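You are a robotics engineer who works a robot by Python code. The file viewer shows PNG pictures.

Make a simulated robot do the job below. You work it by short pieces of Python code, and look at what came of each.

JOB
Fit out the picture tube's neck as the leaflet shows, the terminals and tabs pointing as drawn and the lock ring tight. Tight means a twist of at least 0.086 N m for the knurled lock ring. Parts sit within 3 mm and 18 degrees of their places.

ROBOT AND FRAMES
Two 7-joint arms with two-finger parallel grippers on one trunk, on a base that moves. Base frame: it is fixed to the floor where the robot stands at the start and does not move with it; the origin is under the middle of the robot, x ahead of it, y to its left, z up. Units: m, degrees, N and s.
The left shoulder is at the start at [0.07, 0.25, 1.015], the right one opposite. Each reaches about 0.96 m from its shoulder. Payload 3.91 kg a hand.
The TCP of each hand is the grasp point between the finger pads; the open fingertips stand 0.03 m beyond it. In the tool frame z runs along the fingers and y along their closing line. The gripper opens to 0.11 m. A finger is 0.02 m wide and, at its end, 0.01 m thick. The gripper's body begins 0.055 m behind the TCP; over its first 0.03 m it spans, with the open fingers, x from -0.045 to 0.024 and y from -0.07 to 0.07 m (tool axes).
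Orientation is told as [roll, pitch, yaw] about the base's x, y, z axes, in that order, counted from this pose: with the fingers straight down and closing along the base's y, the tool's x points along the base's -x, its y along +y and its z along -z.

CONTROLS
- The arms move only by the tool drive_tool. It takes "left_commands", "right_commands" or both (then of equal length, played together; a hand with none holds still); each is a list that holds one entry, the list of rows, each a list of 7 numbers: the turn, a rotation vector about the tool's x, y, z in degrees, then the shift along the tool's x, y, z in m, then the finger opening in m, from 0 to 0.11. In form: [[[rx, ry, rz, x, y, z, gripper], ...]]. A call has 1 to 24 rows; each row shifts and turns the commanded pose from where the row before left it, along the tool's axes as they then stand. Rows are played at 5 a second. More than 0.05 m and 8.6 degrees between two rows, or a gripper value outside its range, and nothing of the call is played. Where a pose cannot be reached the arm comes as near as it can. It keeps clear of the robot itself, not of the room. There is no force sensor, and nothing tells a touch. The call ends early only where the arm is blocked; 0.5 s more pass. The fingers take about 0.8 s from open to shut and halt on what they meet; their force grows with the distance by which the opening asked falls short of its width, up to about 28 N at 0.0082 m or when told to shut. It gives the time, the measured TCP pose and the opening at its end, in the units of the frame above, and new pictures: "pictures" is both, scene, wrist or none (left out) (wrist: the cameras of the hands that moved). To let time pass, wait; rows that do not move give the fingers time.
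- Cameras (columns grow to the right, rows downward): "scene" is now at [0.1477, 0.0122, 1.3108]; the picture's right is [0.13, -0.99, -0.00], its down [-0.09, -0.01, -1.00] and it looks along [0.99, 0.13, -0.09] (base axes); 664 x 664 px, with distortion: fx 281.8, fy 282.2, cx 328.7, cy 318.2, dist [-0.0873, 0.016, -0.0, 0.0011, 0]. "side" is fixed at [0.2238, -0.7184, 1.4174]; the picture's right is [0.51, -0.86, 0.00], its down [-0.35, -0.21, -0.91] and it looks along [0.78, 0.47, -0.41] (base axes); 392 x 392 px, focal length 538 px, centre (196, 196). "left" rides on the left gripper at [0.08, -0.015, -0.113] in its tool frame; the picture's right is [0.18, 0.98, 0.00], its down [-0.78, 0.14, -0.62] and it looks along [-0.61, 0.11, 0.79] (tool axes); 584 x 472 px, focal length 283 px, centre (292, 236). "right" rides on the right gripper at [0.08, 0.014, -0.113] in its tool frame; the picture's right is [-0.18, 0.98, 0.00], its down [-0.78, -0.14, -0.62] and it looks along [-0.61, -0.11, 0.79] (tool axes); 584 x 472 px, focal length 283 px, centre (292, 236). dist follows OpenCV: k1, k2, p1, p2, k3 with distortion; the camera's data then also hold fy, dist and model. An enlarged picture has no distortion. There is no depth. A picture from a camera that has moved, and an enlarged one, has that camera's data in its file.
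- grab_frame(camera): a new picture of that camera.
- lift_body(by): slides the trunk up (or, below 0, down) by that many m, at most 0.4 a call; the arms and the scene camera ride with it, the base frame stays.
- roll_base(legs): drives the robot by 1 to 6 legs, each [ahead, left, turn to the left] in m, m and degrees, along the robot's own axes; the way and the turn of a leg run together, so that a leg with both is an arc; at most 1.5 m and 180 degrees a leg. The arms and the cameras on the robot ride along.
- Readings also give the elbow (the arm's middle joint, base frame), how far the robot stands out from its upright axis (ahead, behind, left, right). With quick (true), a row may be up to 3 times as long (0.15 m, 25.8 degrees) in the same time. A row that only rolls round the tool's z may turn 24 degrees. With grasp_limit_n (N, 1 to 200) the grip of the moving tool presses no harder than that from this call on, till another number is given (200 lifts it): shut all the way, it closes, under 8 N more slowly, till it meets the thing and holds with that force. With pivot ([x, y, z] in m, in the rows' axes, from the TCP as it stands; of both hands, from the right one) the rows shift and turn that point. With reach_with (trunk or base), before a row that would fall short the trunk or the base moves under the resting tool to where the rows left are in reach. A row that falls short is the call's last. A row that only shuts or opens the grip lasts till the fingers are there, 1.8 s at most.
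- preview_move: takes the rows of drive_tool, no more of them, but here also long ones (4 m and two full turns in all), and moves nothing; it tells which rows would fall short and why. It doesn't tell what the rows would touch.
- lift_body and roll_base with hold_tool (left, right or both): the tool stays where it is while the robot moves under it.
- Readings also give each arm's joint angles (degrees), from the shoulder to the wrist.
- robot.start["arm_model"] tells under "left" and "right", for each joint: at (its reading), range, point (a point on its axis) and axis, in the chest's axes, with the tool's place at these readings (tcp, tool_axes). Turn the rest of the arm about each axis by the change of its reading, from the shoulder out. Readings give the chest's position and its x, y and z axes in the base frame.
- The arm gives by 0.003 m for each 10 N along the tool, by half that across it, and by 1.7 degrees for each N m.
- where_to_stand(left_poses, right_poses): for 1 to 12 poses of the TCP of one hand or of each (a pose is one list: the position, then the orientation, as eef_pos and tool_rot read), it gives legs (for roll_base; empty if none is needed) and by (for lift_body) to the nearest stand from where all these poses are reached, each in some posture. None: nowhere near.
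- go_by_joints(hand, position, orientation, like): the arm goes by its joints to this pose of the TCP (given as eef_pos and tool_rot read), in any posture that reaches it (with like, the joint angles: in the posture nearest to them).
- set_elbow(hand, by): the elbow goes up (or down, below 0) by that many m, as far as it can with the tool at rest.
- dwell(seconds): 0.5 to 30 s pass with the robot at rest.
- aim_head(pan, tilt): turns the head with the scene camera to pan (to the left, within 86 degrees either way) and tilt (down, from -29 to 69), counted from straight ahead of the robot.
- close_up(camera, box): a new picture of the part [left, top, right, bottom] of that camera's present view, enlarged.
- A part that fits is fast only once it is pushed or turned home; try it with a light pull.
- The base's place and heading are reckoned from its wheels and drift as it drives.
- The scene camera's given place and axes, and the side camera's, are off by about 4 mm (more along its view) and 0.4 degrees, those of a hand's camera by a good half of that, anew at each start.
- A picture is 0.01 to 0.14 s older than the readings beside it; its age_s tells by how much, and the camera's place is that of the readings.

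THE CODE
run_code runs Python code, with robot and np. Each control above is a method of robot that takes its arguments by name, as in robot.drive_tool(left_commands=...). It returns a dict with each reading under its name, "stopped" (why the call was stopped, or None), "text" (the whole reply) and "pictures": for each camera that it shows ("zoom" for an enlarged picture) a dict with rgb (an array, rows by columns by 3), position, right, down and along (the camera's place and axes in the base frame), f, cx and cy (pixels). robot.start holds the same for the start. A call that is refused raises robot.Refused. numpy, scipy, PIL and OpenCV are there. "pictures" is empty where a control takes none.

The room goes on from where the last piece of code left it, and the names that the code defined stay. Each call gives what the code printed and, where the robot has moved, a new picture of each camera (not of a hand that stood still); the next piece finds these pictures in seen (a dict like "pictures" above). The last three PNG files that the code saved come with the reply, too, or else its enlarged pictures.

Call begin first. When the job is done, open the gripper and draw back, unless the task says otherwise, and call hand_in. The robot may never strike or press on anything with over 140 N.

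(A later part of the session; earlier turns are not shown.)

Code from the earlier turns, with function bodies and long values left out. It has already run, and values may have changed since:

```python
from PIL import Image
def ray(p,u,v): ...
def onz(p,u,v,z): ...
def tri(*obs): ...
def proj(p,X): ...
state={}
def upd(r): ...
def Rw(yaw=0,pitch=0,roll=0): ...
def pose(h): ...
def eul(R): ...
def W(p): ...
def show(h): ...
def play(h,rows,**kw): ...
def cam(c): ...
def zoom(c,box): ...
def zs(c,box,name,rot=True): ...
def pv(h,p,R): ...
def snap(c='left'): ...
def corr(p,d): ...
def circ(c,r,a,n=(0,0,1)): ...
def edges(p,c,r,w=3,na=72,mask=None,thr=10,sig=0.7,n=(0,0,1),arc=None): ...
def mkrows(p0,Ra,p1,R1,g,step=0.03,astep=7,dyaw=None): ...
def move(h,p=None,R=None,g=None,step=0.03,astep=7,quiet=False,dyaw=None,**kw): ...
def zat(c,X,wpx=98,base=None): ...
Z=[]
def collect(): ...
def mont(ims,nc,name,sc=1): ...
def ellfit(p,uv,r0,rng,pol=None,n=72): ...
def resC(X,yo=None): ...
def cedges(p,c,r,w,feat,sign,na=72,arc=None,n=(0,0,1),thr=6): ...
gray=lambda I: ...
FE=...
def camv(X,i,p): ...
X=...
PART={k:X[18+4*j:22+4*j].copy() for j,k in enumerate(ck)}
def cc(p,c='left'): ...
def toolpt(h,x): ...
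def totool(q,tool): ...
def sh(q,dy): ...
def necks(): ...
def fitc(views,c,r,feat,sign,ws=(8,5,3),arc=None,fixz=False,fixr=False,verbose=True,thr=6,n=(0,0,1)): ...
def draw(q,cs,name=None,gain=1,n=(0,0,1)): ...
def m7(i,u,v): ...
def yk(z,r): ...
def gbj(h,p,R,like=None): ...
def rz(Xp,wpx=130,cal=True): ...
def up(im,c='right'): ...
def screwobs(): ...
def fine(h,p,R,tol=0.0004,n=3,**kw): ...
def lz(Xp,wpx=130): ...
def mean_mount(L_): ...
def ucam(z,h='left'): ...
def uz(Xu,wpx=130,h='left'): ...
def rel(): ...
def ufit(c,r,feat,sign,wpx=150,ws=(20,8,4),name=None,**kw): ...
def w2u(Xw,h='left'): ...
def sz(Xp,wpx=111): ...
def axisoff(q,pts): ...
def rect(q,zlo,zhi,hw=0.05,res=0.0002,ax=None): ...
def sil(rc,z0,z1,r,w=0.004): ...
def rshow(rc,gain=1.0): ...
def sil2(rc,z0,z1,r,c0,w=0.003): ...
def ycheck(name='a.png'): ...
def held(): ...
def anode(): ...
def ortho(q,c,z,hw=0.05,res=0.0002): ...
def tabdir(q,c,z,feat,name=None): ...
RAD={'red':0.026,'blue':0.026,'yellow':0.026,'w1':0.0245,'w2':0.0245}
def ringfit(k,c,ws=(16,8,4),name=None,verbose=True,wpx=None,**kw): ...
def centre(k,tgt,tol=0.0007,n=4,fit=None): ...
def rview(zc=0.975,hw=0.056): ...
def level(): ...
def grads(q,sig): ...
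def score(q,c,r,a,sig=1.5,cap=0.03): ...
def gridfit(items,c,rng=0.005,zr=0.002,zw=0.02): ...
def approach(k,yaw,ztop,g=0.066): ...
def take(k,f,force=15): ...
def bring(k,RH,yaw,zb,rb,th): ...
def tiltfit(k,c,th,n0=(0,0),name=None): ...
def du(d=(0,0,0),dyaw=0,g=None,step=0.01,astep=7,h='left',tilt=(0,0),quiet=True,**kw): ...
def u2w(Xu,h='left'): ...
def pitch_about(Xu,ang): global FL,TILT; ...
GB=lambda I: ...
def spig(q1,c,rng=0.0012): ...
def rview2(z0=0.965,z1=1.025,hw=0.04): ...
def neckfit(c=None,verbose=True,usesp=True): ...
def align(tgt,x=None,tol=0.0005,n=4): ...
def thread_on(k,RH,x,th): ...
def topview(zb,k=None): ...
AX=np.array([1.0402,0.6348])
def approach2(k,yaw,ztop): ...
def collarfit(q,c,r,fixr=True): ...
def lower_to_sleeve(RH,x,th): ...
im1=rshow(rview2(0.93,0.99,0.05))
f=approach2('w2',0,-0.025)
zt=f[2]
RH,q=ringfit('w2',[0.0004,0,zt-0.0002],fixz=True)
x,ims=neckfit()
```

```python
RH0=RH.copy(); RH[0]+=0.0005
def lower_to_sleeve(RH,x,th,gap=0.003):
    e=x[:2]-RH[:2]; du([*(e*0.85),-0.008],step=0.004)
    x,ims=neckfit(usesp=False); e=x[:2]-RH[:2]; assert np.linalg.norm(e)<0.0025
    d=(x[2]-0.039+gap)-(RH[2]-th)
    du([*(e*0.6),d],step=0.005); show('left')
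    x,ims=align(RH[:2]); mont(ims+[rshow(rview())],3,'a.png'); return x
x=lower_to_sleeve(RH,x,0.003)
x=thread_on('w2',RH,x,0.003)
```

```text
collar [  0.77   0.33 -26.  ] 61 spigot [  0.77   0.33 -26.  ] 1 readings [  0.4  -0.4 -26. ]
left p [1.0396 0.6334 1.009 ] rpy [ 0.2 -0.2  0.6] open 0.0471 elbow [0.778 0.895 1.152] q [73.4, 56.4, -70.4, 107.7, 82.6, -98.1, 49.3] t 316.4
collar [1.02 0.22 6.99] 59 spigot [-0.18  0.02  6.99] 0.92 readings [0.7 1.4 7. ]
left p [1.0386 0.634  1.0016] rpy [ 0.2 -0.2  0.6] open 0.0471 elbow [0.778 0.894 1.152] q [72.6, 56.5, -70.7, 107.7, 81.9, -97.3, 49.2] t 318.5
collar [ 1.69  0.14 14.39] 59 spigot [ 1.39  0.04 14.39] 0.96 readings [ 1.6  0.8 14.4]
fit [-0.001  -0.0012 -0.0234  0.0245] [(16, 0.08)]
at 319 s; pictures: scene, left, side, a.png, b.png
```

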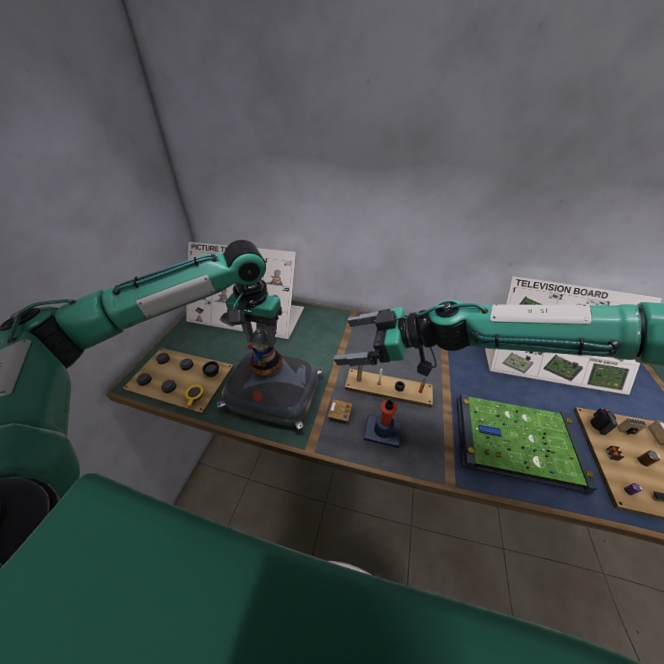

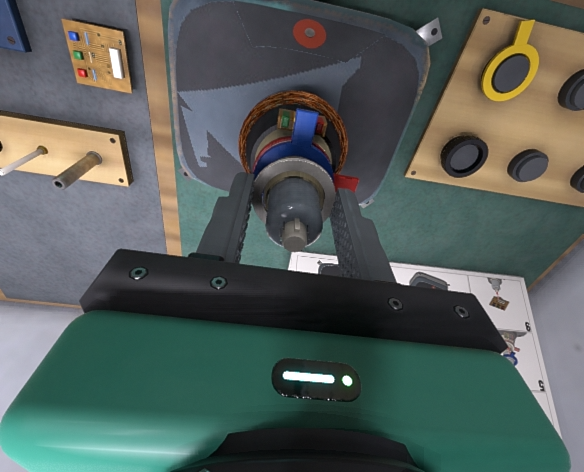

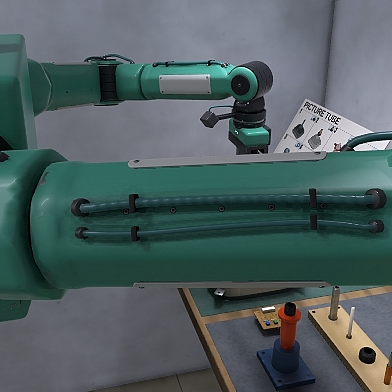

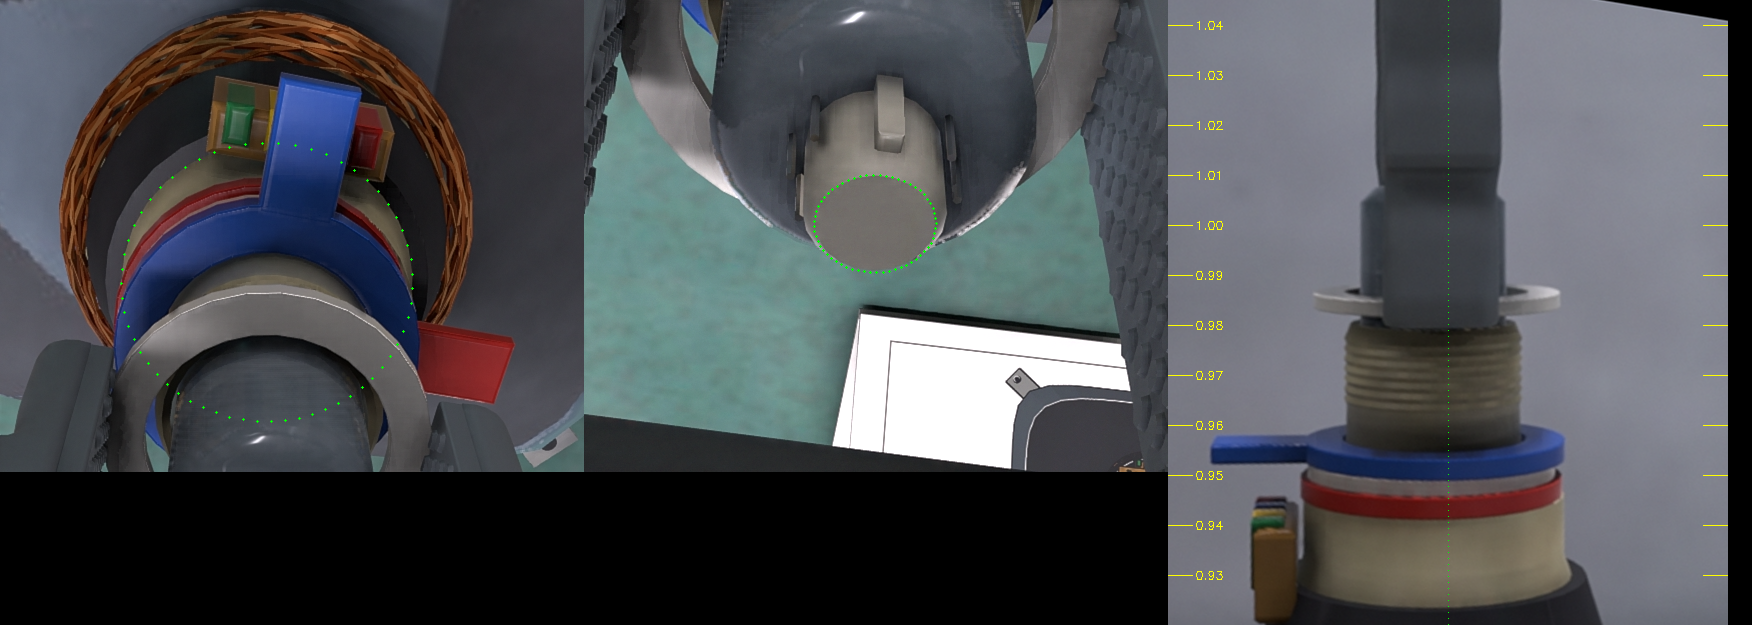

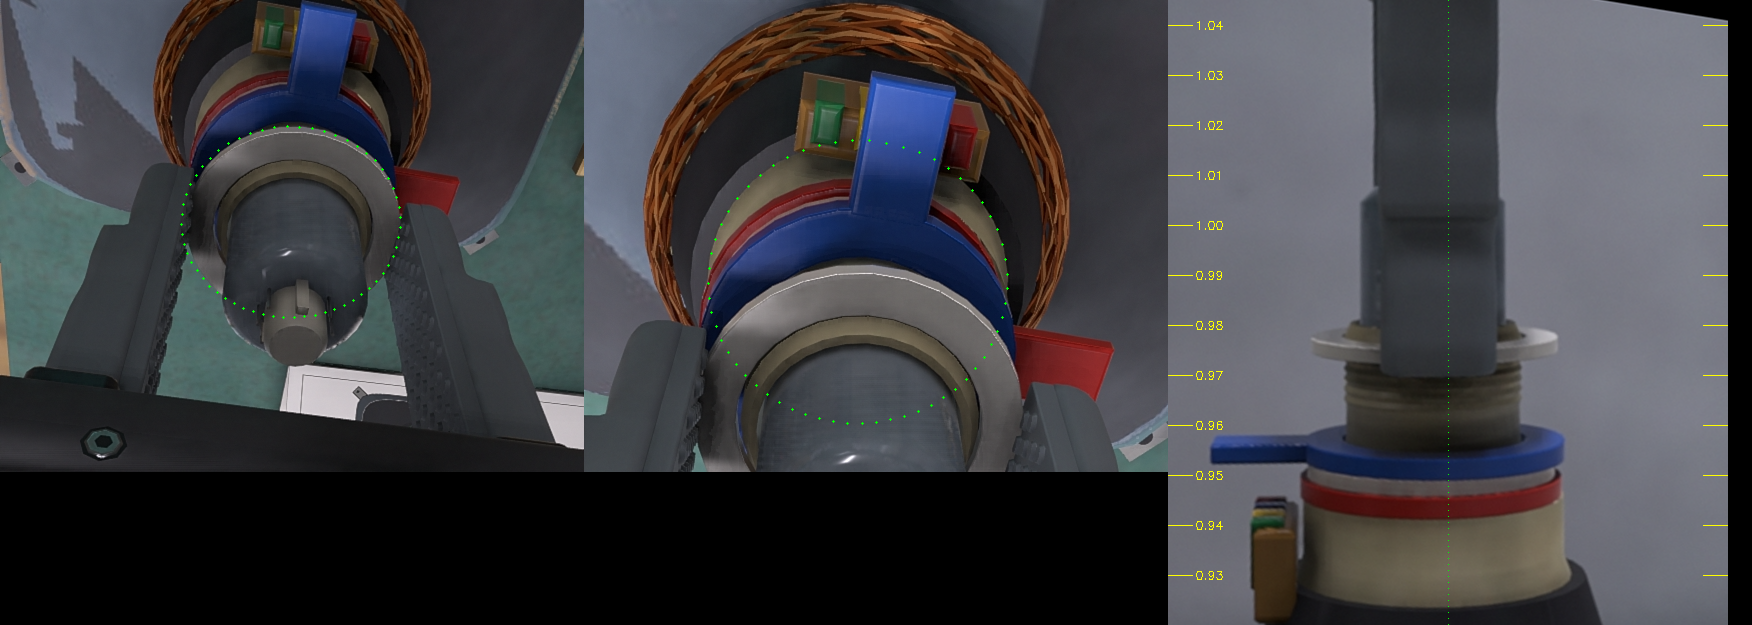

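```python
du([-0.0002,0.0002,-0.015],step=0.0015); show('left')
im1=rshow(rview2(0.93,0.99,0.05))
du(g=0.053); du(g=0.066); du([0,0,0.095],step=0.015)
mont([im1,rshow(rview2(0.93,0.99,0.05)),topview(0.955,{'blue':0.955})],2,'b.png',0.8)
move('left',[1.0,0.85,1.07],Rw(15))
f=approach2('yellow',15,-0.024); zt=f[2]
```

```text
left p [1.0396 0.6357 0.9863] rpy [0.2 0.3 0.5] open 0.0471 elbow [0.774 0.897 1.145] q [71.2, 56.5, -71.1, 107.4, 81.0, -96.0, 48.8] t 320.9
collar [  2.85  -1.22 -66.09] 61 spigot [  2.55  -1.42 -66.09] 0.94 readings [  2.   -1.2 -66.1]
axis [1.0411 0.6347 1.016 ]
blue tab world -3.5
left p [1.0004 0.851  1.0683] rpy [ 0.1 -0.4 14.9] open 0.0661 elbow [0.649 0.96  1.193] q [74.3, 77.9, -64.0, 100.1, 88.2, -100.6, 35.7] t 326.1
left p [0.9653 0.8493 0.8622] rpy [ 0.   0.1 14.9] open 0.0661 elbow [0.627 0.961 1.168] q [51.8, 79.3, -70.7, 101.3, 79.5, -73.3, 36.9] t 328.3
fit [-0.0015  0.0002 -0.0763  0.026 ] [(72, 0.06)]
fit [ 0.002 -0.001 -0.039  0.026] [(72, 0.06)]
fit [-0.0005  0.0007 -0.0228  0.026 ] [(72, 0.05)]
fit [ 0.0006  0.0002 -0.0238  0.026 ] [(72, 0.06)]
left p [0.963  0.8488 0.8097] rpy [-0.1  0.  14.9] open 0.0661 elbow [0.635 0.958 1.145] q [47.6, 76.6, -72.4, 97.9, 76.8, -67.7, 36.9] t 331.4
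at 331 s; pictures: scene, left, side, b.png, c.png
```

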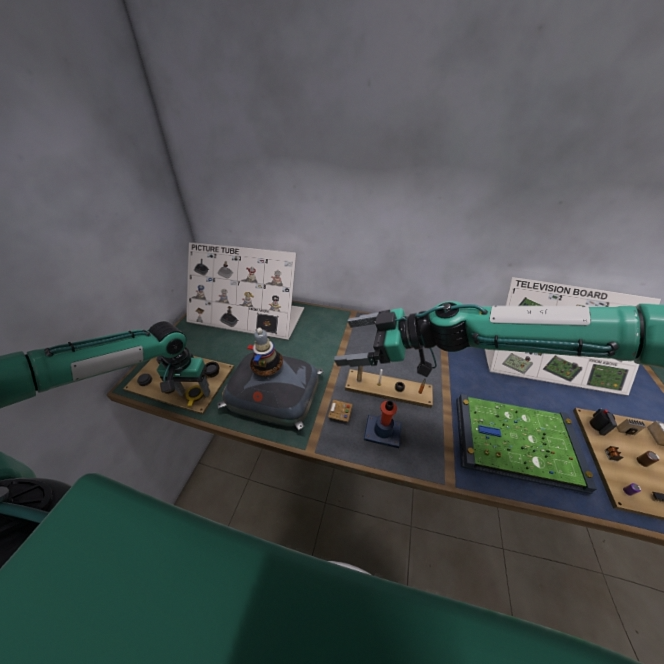

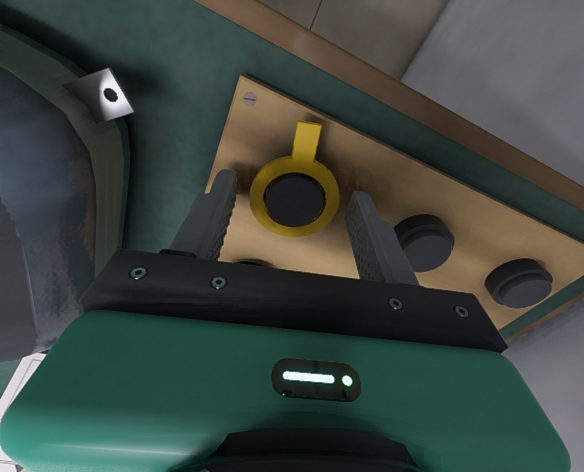

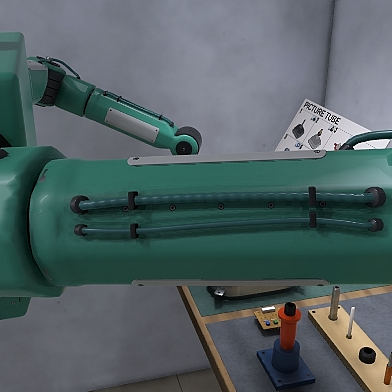

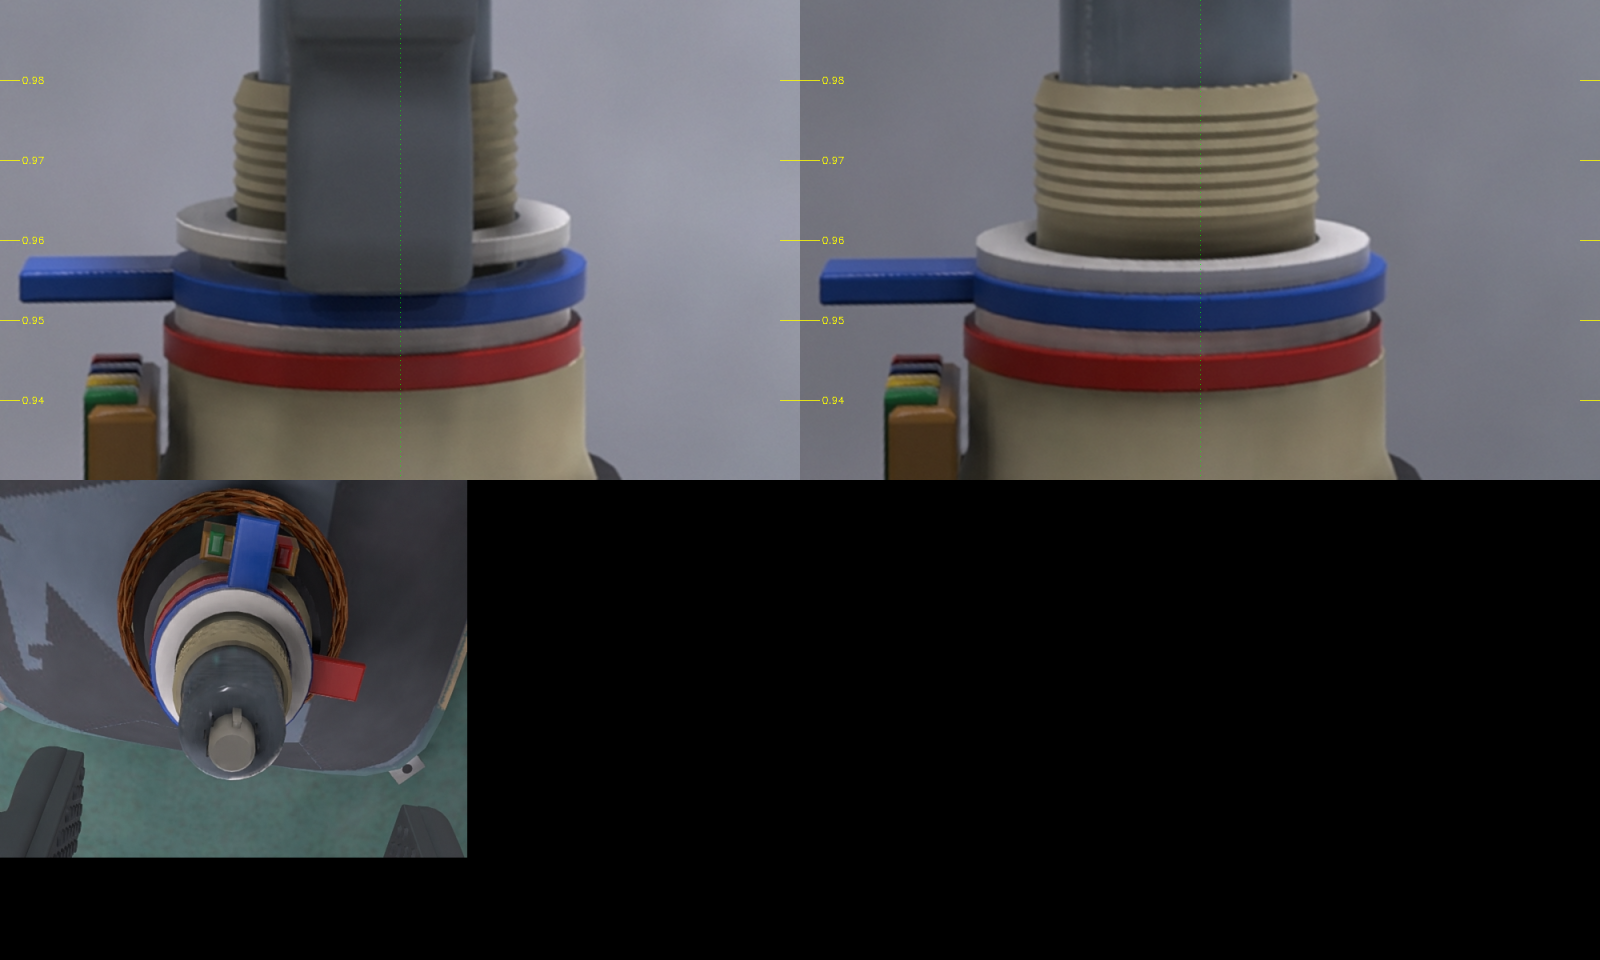

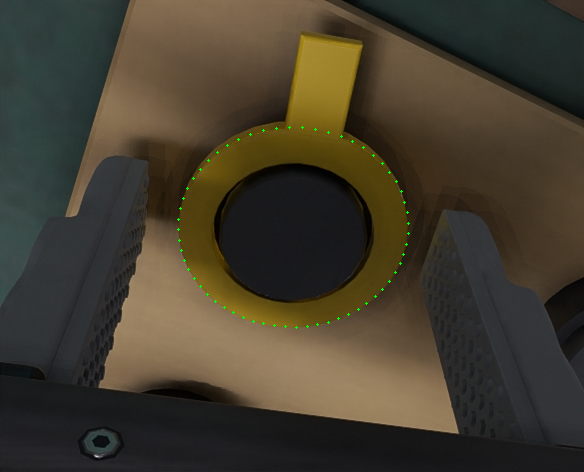

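```python
RH,td=take('yellow',f); RH,q=ringfit('yellow',[0.0004,0,zt-0.0002],fixz=True)
assert state['left_opening']>0.047
yw=(-89.4-td+180)%360-180; print('yaw',yw); assert 80<yw<100
move('left',[1.0,0.85,1.075],Rw(30),step=0.025)
move('left',[*AX,1.075],Rw(yw),step=0.025)
du([0,0,-0.022],tilt=level()*0.8,step=0.005); show('left')
CARC=((112,162),(198,250))
x,ims=neckfit(); mont(ims+[rshow(rview())],3,'a.png')
```

```text
opening 0.0498
fit [ 0.0011 -0.     -0.0247  0.026 ] [(72, 0.06)]
fit [ 0.0012 -0.0001 -0.0248  0.026 ] [(72, 0.12)]
left p [0.9628 0.8485 0.8608] rpy [-0.3 -0.1 14.9] open 0.0497 elbow [0.623 0.967 1.162] q [50.2, 79.6, -69.4, 101.8, 79.3, -72.8, 37.0] t 335.7
tab -179.94114093502574
fit [ 0.0006 -0.0002 -0.024   0.026 ] [(69, 0.12)]
yaw 90.54114093502574
left p [1.0016 0.8481 1.0753] rpy [ 0.1  0.3 29.9] open 0.0497 elbow [0.651 0.958 1.188] q [68.4, 76.8, -56.9, 100.0, 87.2, -102.7, 50.9] t 337.9
left p [1.0385 0.6385 1.075 ] rpy [-0.1  0.2 90.7] open 0.0497 elbow [0.784 0.893 1.169] q [76.2, 55.6, -64.0, 107.2, 86.6, -105.8, 139.6] t 340.3
left p [1.0408 0.6366 1.0544] rpy [ 0.2 -0.2 90.7] open 0.0497 elbow [0.784 0.894 1.156] q [74.3, 55.4, -64.9, 107.2, 84.7, -104.2, 139.4] t 341.8
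collar [ -0.89   0.97 -38.4 ] 61 spigot [ -1.09   0.67 -38.4 ] 0.88 readings [ -1.9   0.5 -38.4]
at 342 s; pictures: scene, left, side, a.png
```

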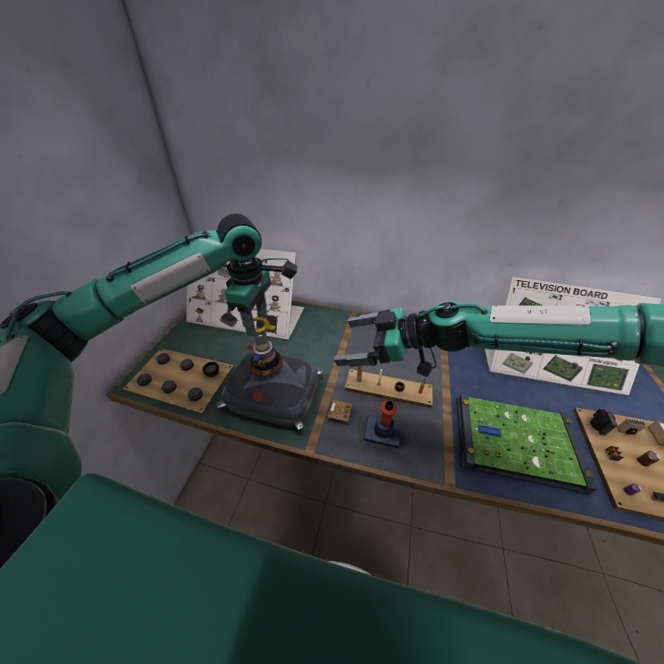

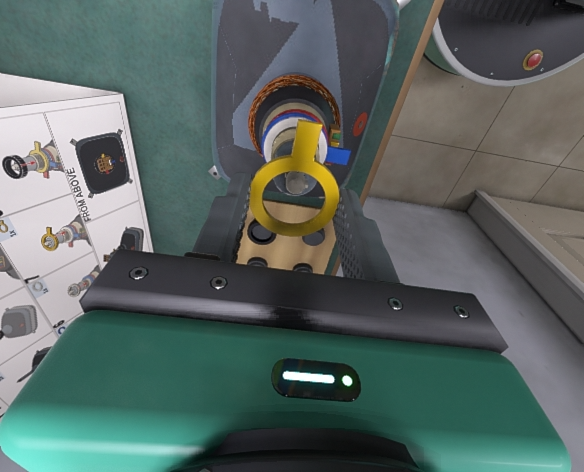

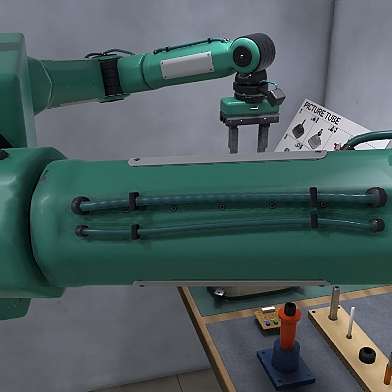

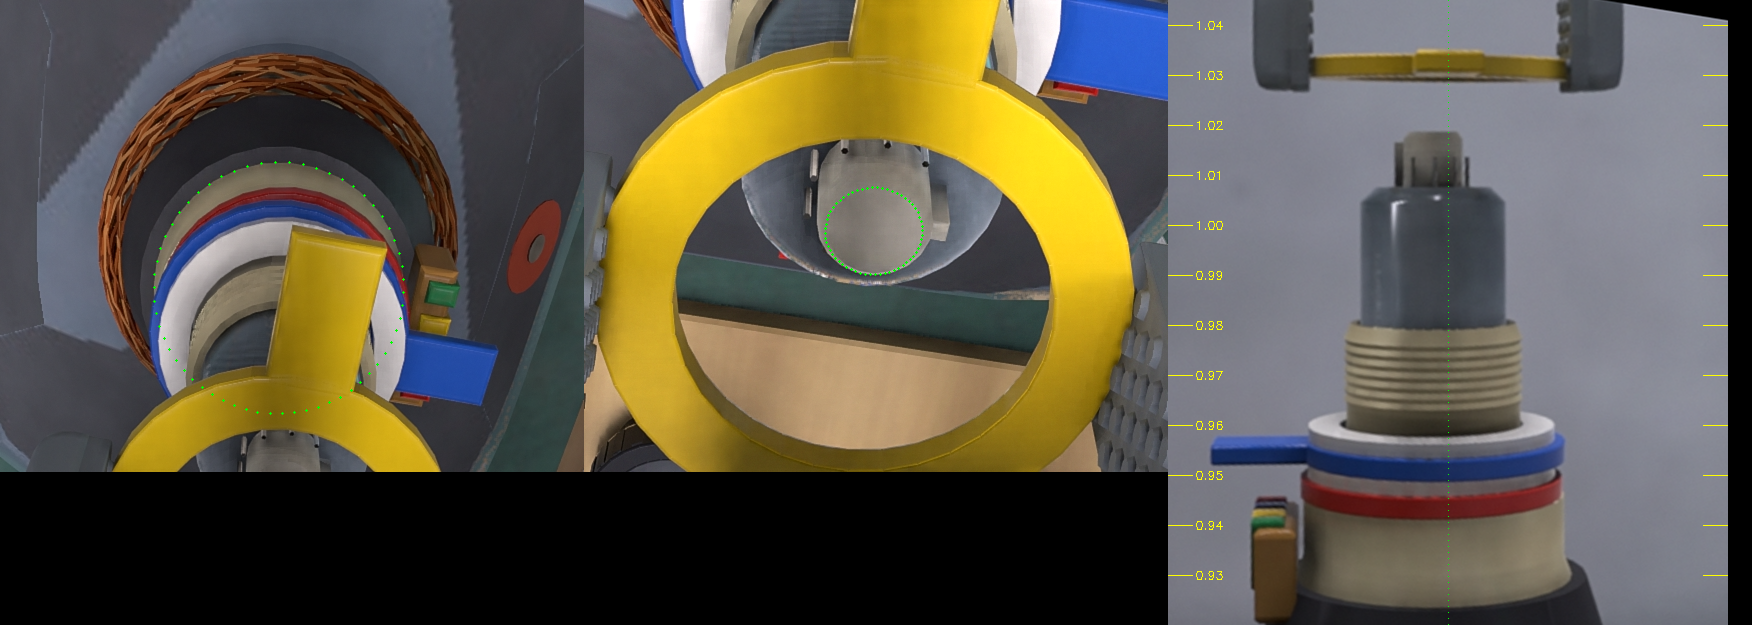

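```python
RH[0]+=0.0004
x=lower_to_sleeve(RH,x,0.004)
x=thread_on('yellow',RH,x,0.004)
```

```text
collar [  0.43  -0.6  -30.09] 58 spigot [  0.43  -0.6  -30.09] 1 readings [ -1.1  -1.1 -30.1]
left p [1.0405 0.6366 1.0068] rpy [ 0.2 -0.3 90.7] open 0.0497 elbow [0.779 0.893 1.145] q [71.0, 56.0, -67.8, 107.4, 81.5, -99.2, 139.0] t 344.7
collar [0.37 0.42 9.21] 52 spigot [-0.23  0.22  9.21] 0.95 readings [-1.7  0.4  9.2]
collar [0.39 0.52 9.1 ] 53 spigot [-0.01  0.32  9.1 ] 0.96 readings [-1.7  0.3  9.1]
collar [ 1.32 -0.41  8.9 ] 51 spigot [ 0.92 -0.61  8.9 ] 0.93 readings [-0.3 -1.   8.9]
collar [ 0.64 -0.29  9.6 ] 51 spigot [ 0.04 -0.49  9.6 ] 0.95 readings [-0.9 -0.2  9.6]
left p [1.0397 0.6355 1.0005] rpy [ 0.1 -0.2 90.7] open 0.0497 elbow [0.779 0.896 1.142] q [70.4, 56.0, -68.0, 107.6, 81.0, -98.6, 139.0] t 347.9
collar [ 0.7 -0.8 15.5] 53 spigot [-0.2 -0.9 15.5] 1.0 readings [-0.7 -0.4 15.5]
fit [ 0.0001 -0.0002 -0.0235  0.026 ] [(41, 0.07)]
at 348 s; pictures: scene, left, side, a.png, b.png
```

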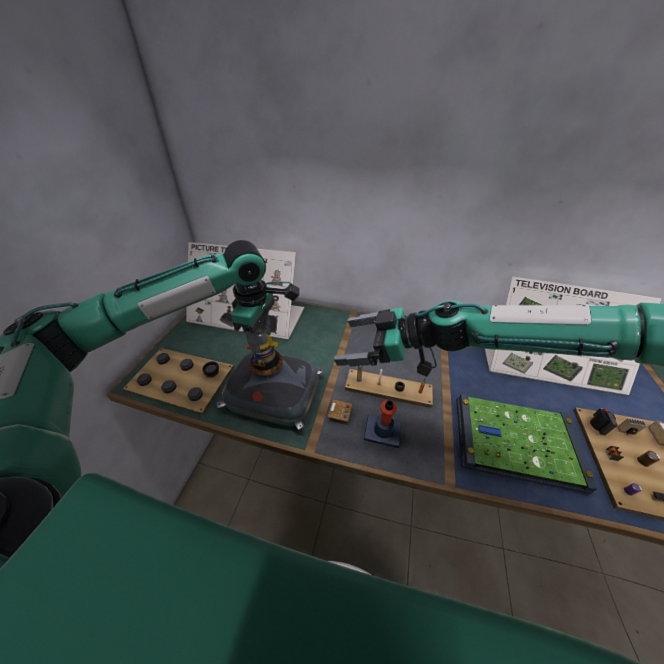

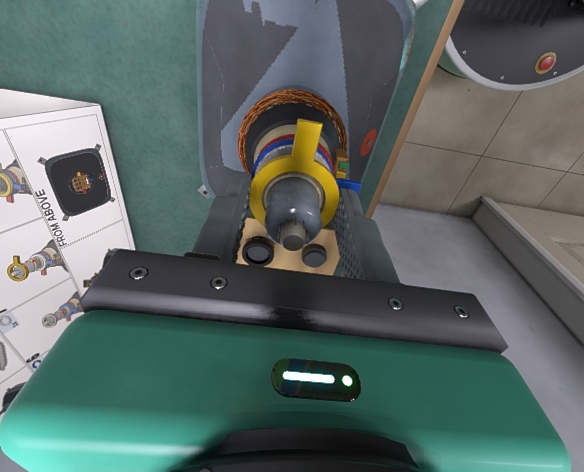

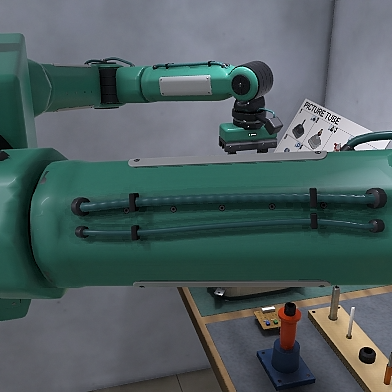

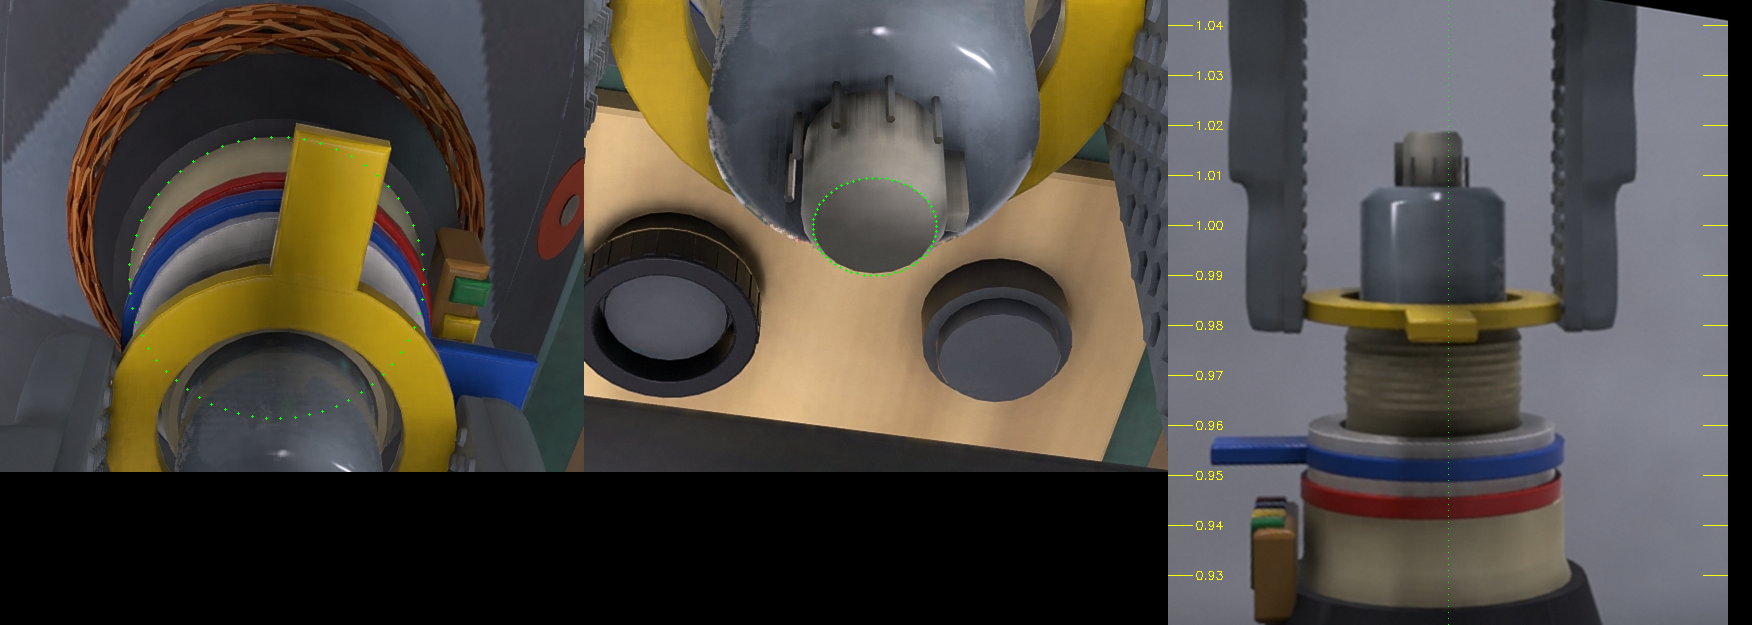

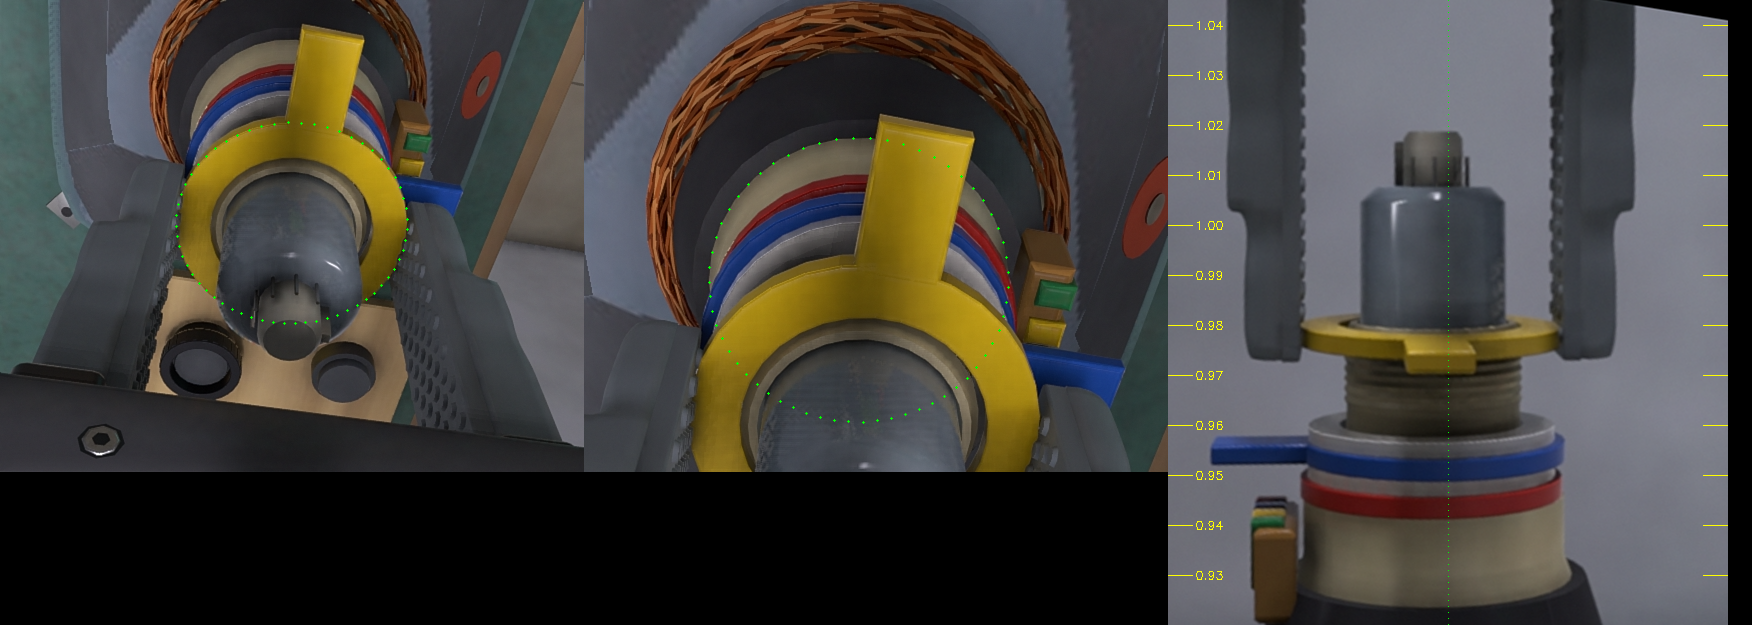

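```python
du([0,-0.0003,-0.015],step=0.0015); show('left')
im1=rshow(rview2(0.93,0.99,0.05))
du(g=0.056); du(g=0.066); du([0,0,0.09],step=0.015)
mont([im1,rshow(rview2(0.93,0.99,0.05)),topview(0.962)],2,'b.png',0.8)
move('left',[1.05,0.85,1.07],Rw(0),g=0.075)
move('left',[1.0525,0.8505,0.88],Rw(0))
LK=np.array([1.0525,0.8505,0.795]); q=uz(w2u(LK),150); Image.fromarray(np.clip(q['rgb']*1.8,0,255).astype(np.uint8)).save('a.png')
```

```text
left p [1.0392 0.6354 0.9865] rpy [ 0.1 -0.2 90.7] open 0.0497 elbow [0.775 0.892 1.139] q [68.9, 56.0, -68.5, 107.4, 79.8, -97.1, 138.8] t 350.3
collar [  1.22  -1.97 -58.99] 58 spigot [  1.02  -2.27 -58.99] 0.86 readings [ -0.8  -2.2 -59. ]
axis [1.0401 0.6368 1.016 ]
left p [1.0504 0.8496 1.0707] rpy [-0.4  0.1 -0.1] open 0.0749 elbow [0.694 0.943 1.191] q [75.4, 70.7, -64.1, 91.2, 85.6, -101.8, 18.5] t 356.9
left p [1.0527 0.8472 0.8781] rpy [ 0.2 -0.2  0. ] open 0.0749 elbow [0.695 0.934 1.14 ] q [58.3, 67.8, -69.5, 86.6, 78.5, -80.1, 17.3] t 358.8
at 359 s; pictures: scene, left, side, b.png, a.png
```

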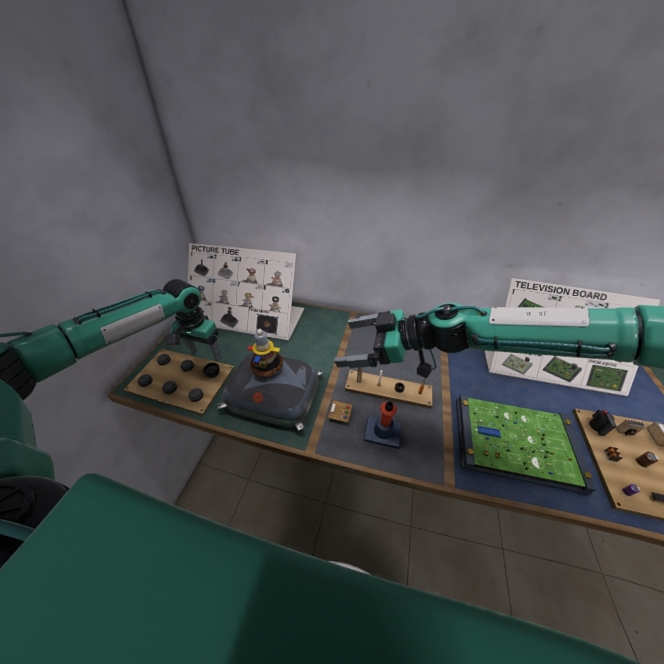

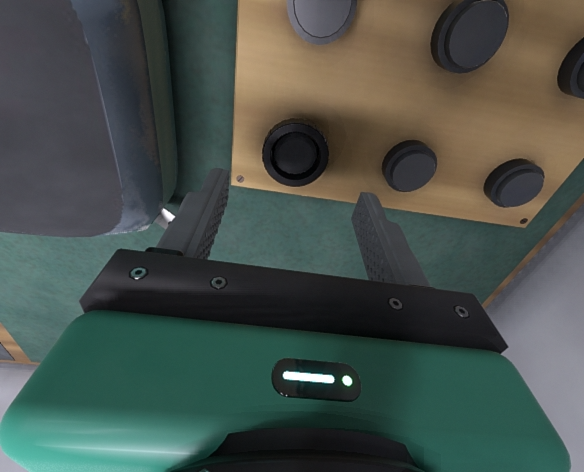

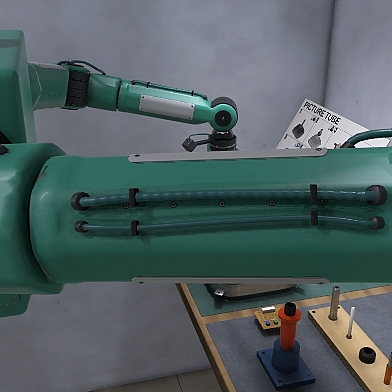

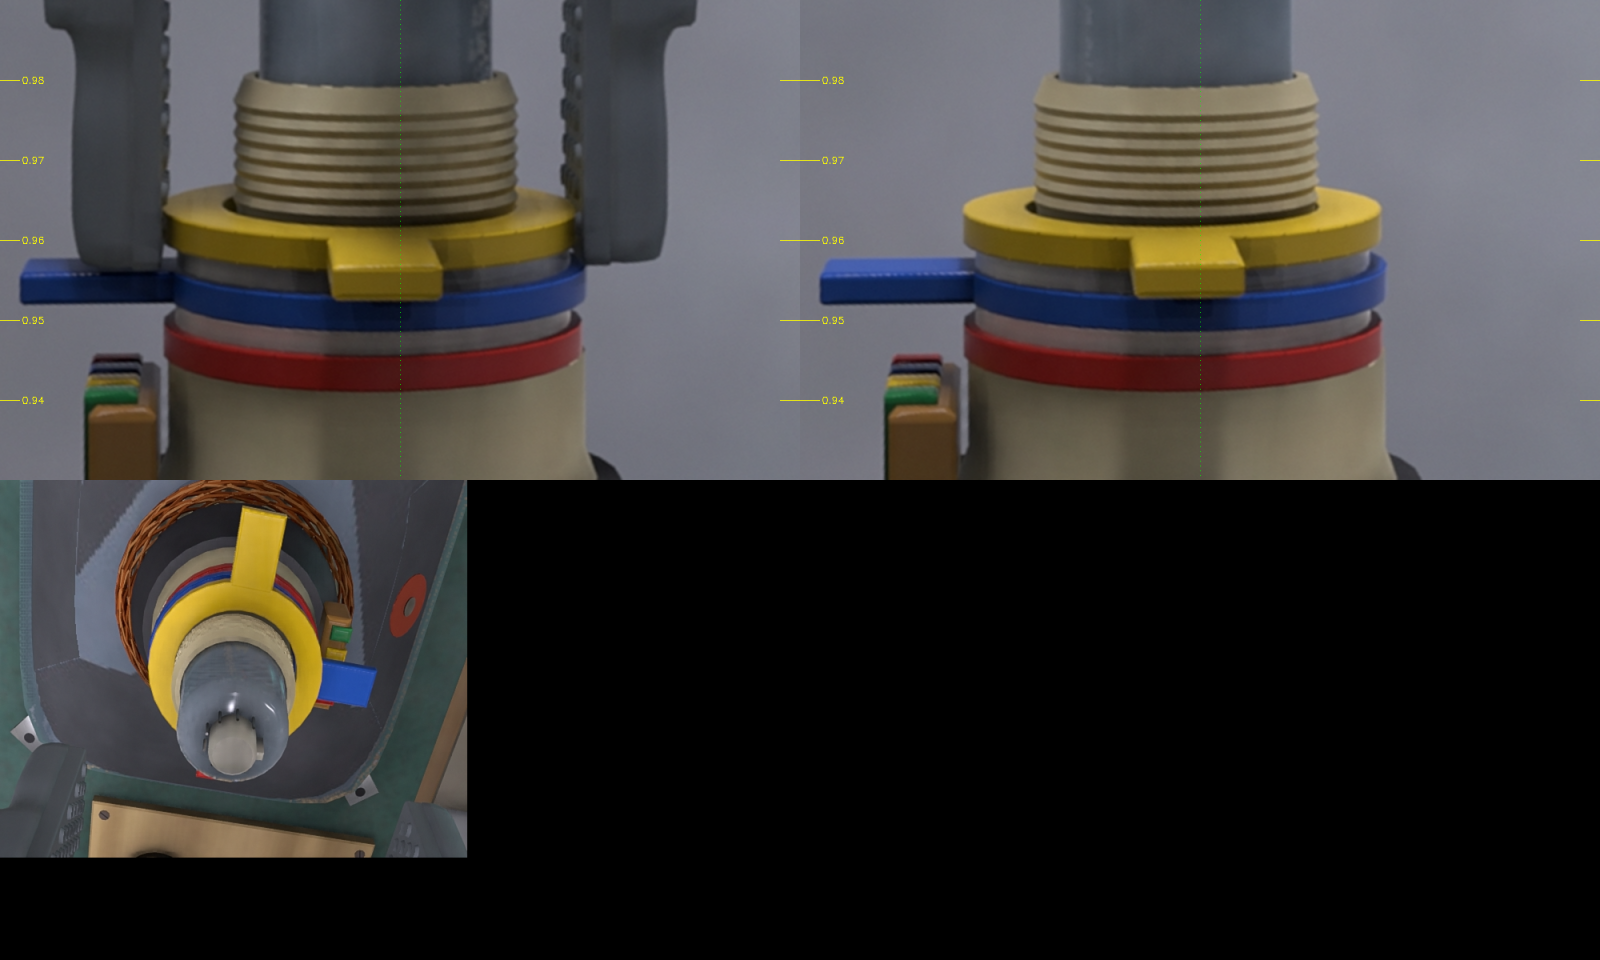

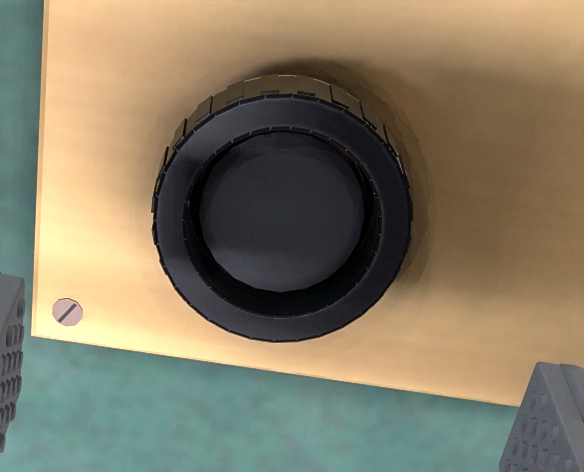

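```python
LV=[camv(X,i,z['lock']) for i,z in enumerate(Z) if 'lock' in z]
FE['lock']=lambda I:-I[...,0]-I[...,1]*0.5
lk=fitc(LV,np.array([1.0516,0.851,0.794]),0.0245,FE['lock'],-1,ws=(16,8,4),arc=(-80,80))
mont([draw(v,[lk,lk-[0,0,0.012,0],np.r_[lk[:3],0.018]],gain=2) for v in LV[:6]],3,'a.png')
RAD['lock']=lk[3]
```

```text
fit [1.052  0.851  0.7938 0.0247] [(72, 0.05), (71, 0.05), (72, 0.07), (72, 0.07), (72, 0.07), (72, 0.1), (72, 0.05), (72, 0.09), (51, 0.08)]
at 359 s; pictures: a.png
```

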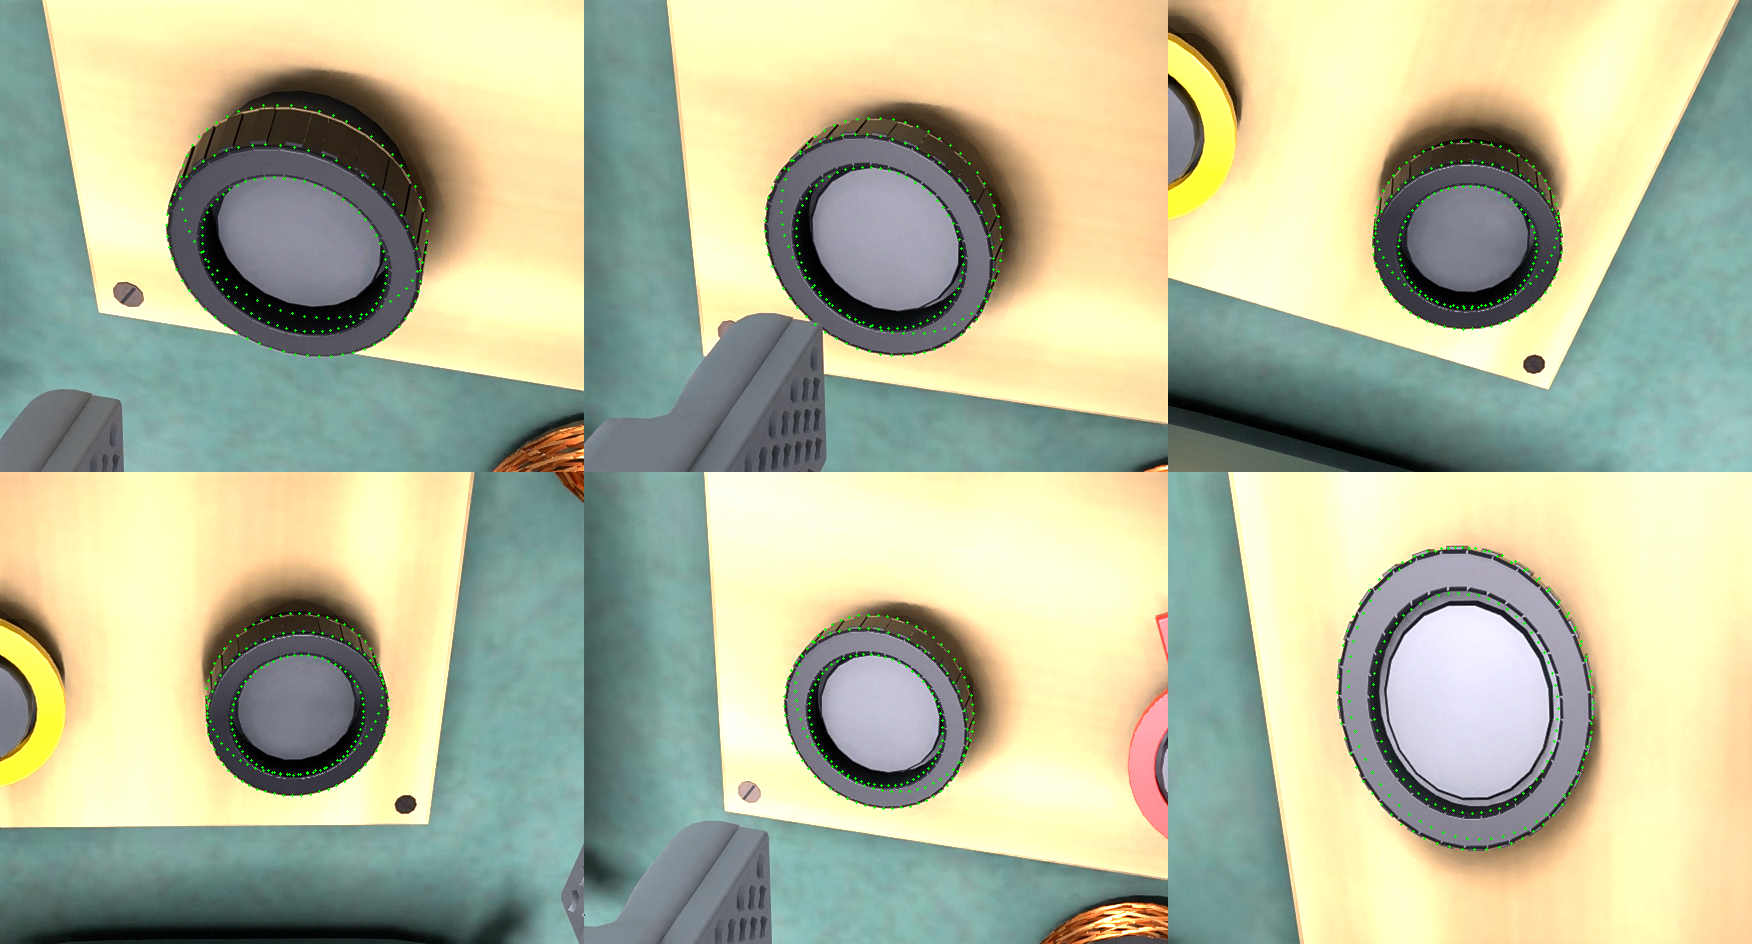

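```python
PART['lock']=np.r_[1.0528,0.8503,0.7938,0.0247]
def ringfit(k,c,ws=(16,8,4),name=None,verbose=True,wpx=None,arc=None,**kw):
    wpx=wpx or (200 if c[2]<-0.04 else 230)
    f,q=ufit(c,RAD[k],FE[k],-1,wpx=wpx,ws=ws,fixr=True,arc=arc or ((-110,110) if k!='lock' else (-82,82)),verbose=verbose,**kw)
    if name: draw(q,[f],name,gain=1.6)
    return f,q
f,q=ringfit('lock',w2u(PART['lock'][:3])); print(w2u(PART['lock'][:3]))
du([f[0],f[1],f[2]+0.04],tilt=level()*0.8,g=0.066); f,q=ringfit('lock',[0,0,-0.04],name='a.png'); print(w2u(PART['lock'][:3]))
```

```text
fit [-0.001   0.001  -0.0847  0.0247] [(72, 0.06)]
[-0.0002  0.0028 -0.0843]
fit [ 0.0026 -0.0019 -0.0411  0.0247] [(72, 0.05)]
[ 0.0022 -0.0018 -0.0409]
at 360 s; pictures: scene, left, side, a.png
```

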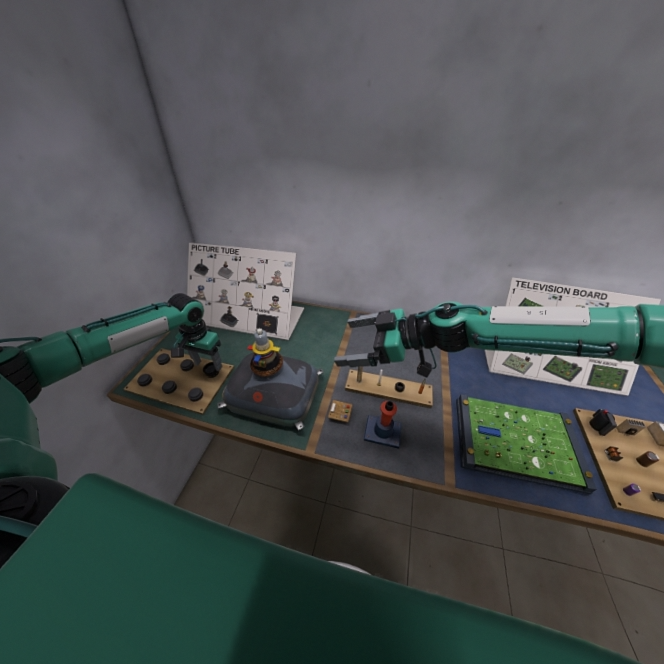

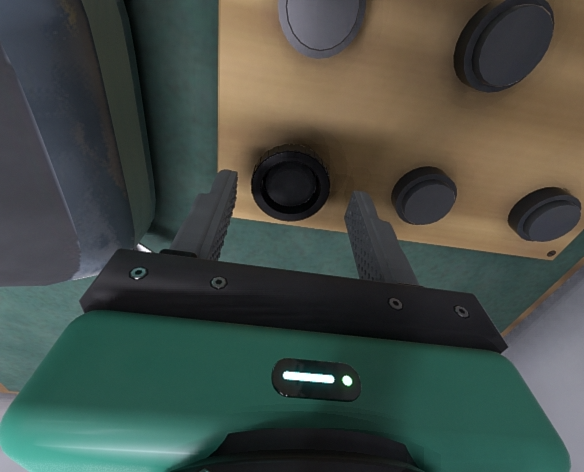

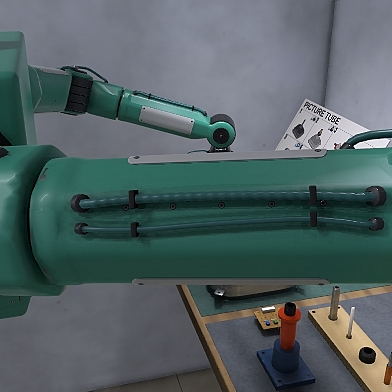

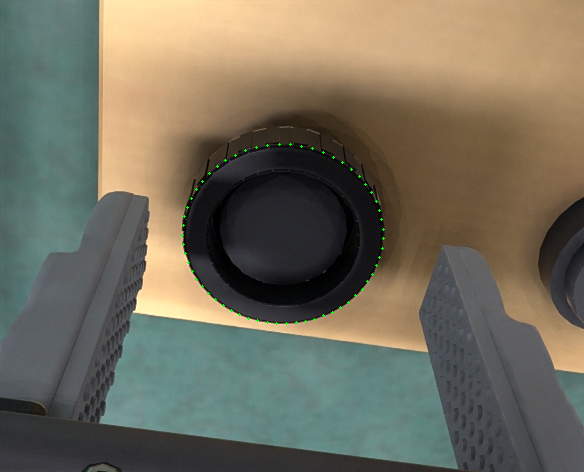

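```python
du([f[0]*0.7,f[1]*0.7,f[2]+0.0205],step=0.004)
def centre(k,tgt,tol=0.0005,n=5,fit=None):
    f=np.array(tgt,float)
    for i in range(n+1):
        f,q=(fit or ringfit)(k,f[:3]); e=f[:3]-tgt
        assert np.linalg.norm(e)<0.005
        if (abs(e[0])<tol and abs(e[1])<tol*1.3 and abs(e[2])<tol*1.5) or i==n: break
        du(e*0.7); f=f[:3]-e*0.7
    return f,q
f,q=centre('lock',np.array([-0.0002,-0.0002,-0.0205])); zt=f[2]; show('left')
RH,td=take('lock',f); RH,q=ringfit('lock',[0,0,zt],fixz=True,name='a.png')
```

```text
fit [ 0.0002 -0.0022 -0.0209  0.0247] [(72, 0.05)]
fit [-0.0005 -0.0001 -0.0207  0.0247] [(72, 0.05)]
left p [1.0538 0.8504 0.8147] rpy [ 0.1 -0.1  0. ] open 0.0655 elbow [0.704 0.928 1.115] q [55.1, 65.1, -72.9, 82.0, 77.5, -73.2, 16.2] t 362.5
opening 0.0479
fit [-0.0001 -0.0001 -0.0212  0.0247] [(72, 0.03)]
fit [-0.0003 -0.0002 -0.0209  0.0247] [(72, 0.05)]
left p [1.0551 0.85   0.8672] rpy [-0.1  0.2 -0.1] open 0.0479 elbow [0.697 0.934 1.135] q [58.3, 67.3, -70.5, 85.5, 78.9, -79.1, 16.7] t 366.5
tab None
fit [-0.0005 -0.0002 -0.0207  0.0247] [(72, 0.05)]
at 366 s; pictures: scene, left, side, a.png
```

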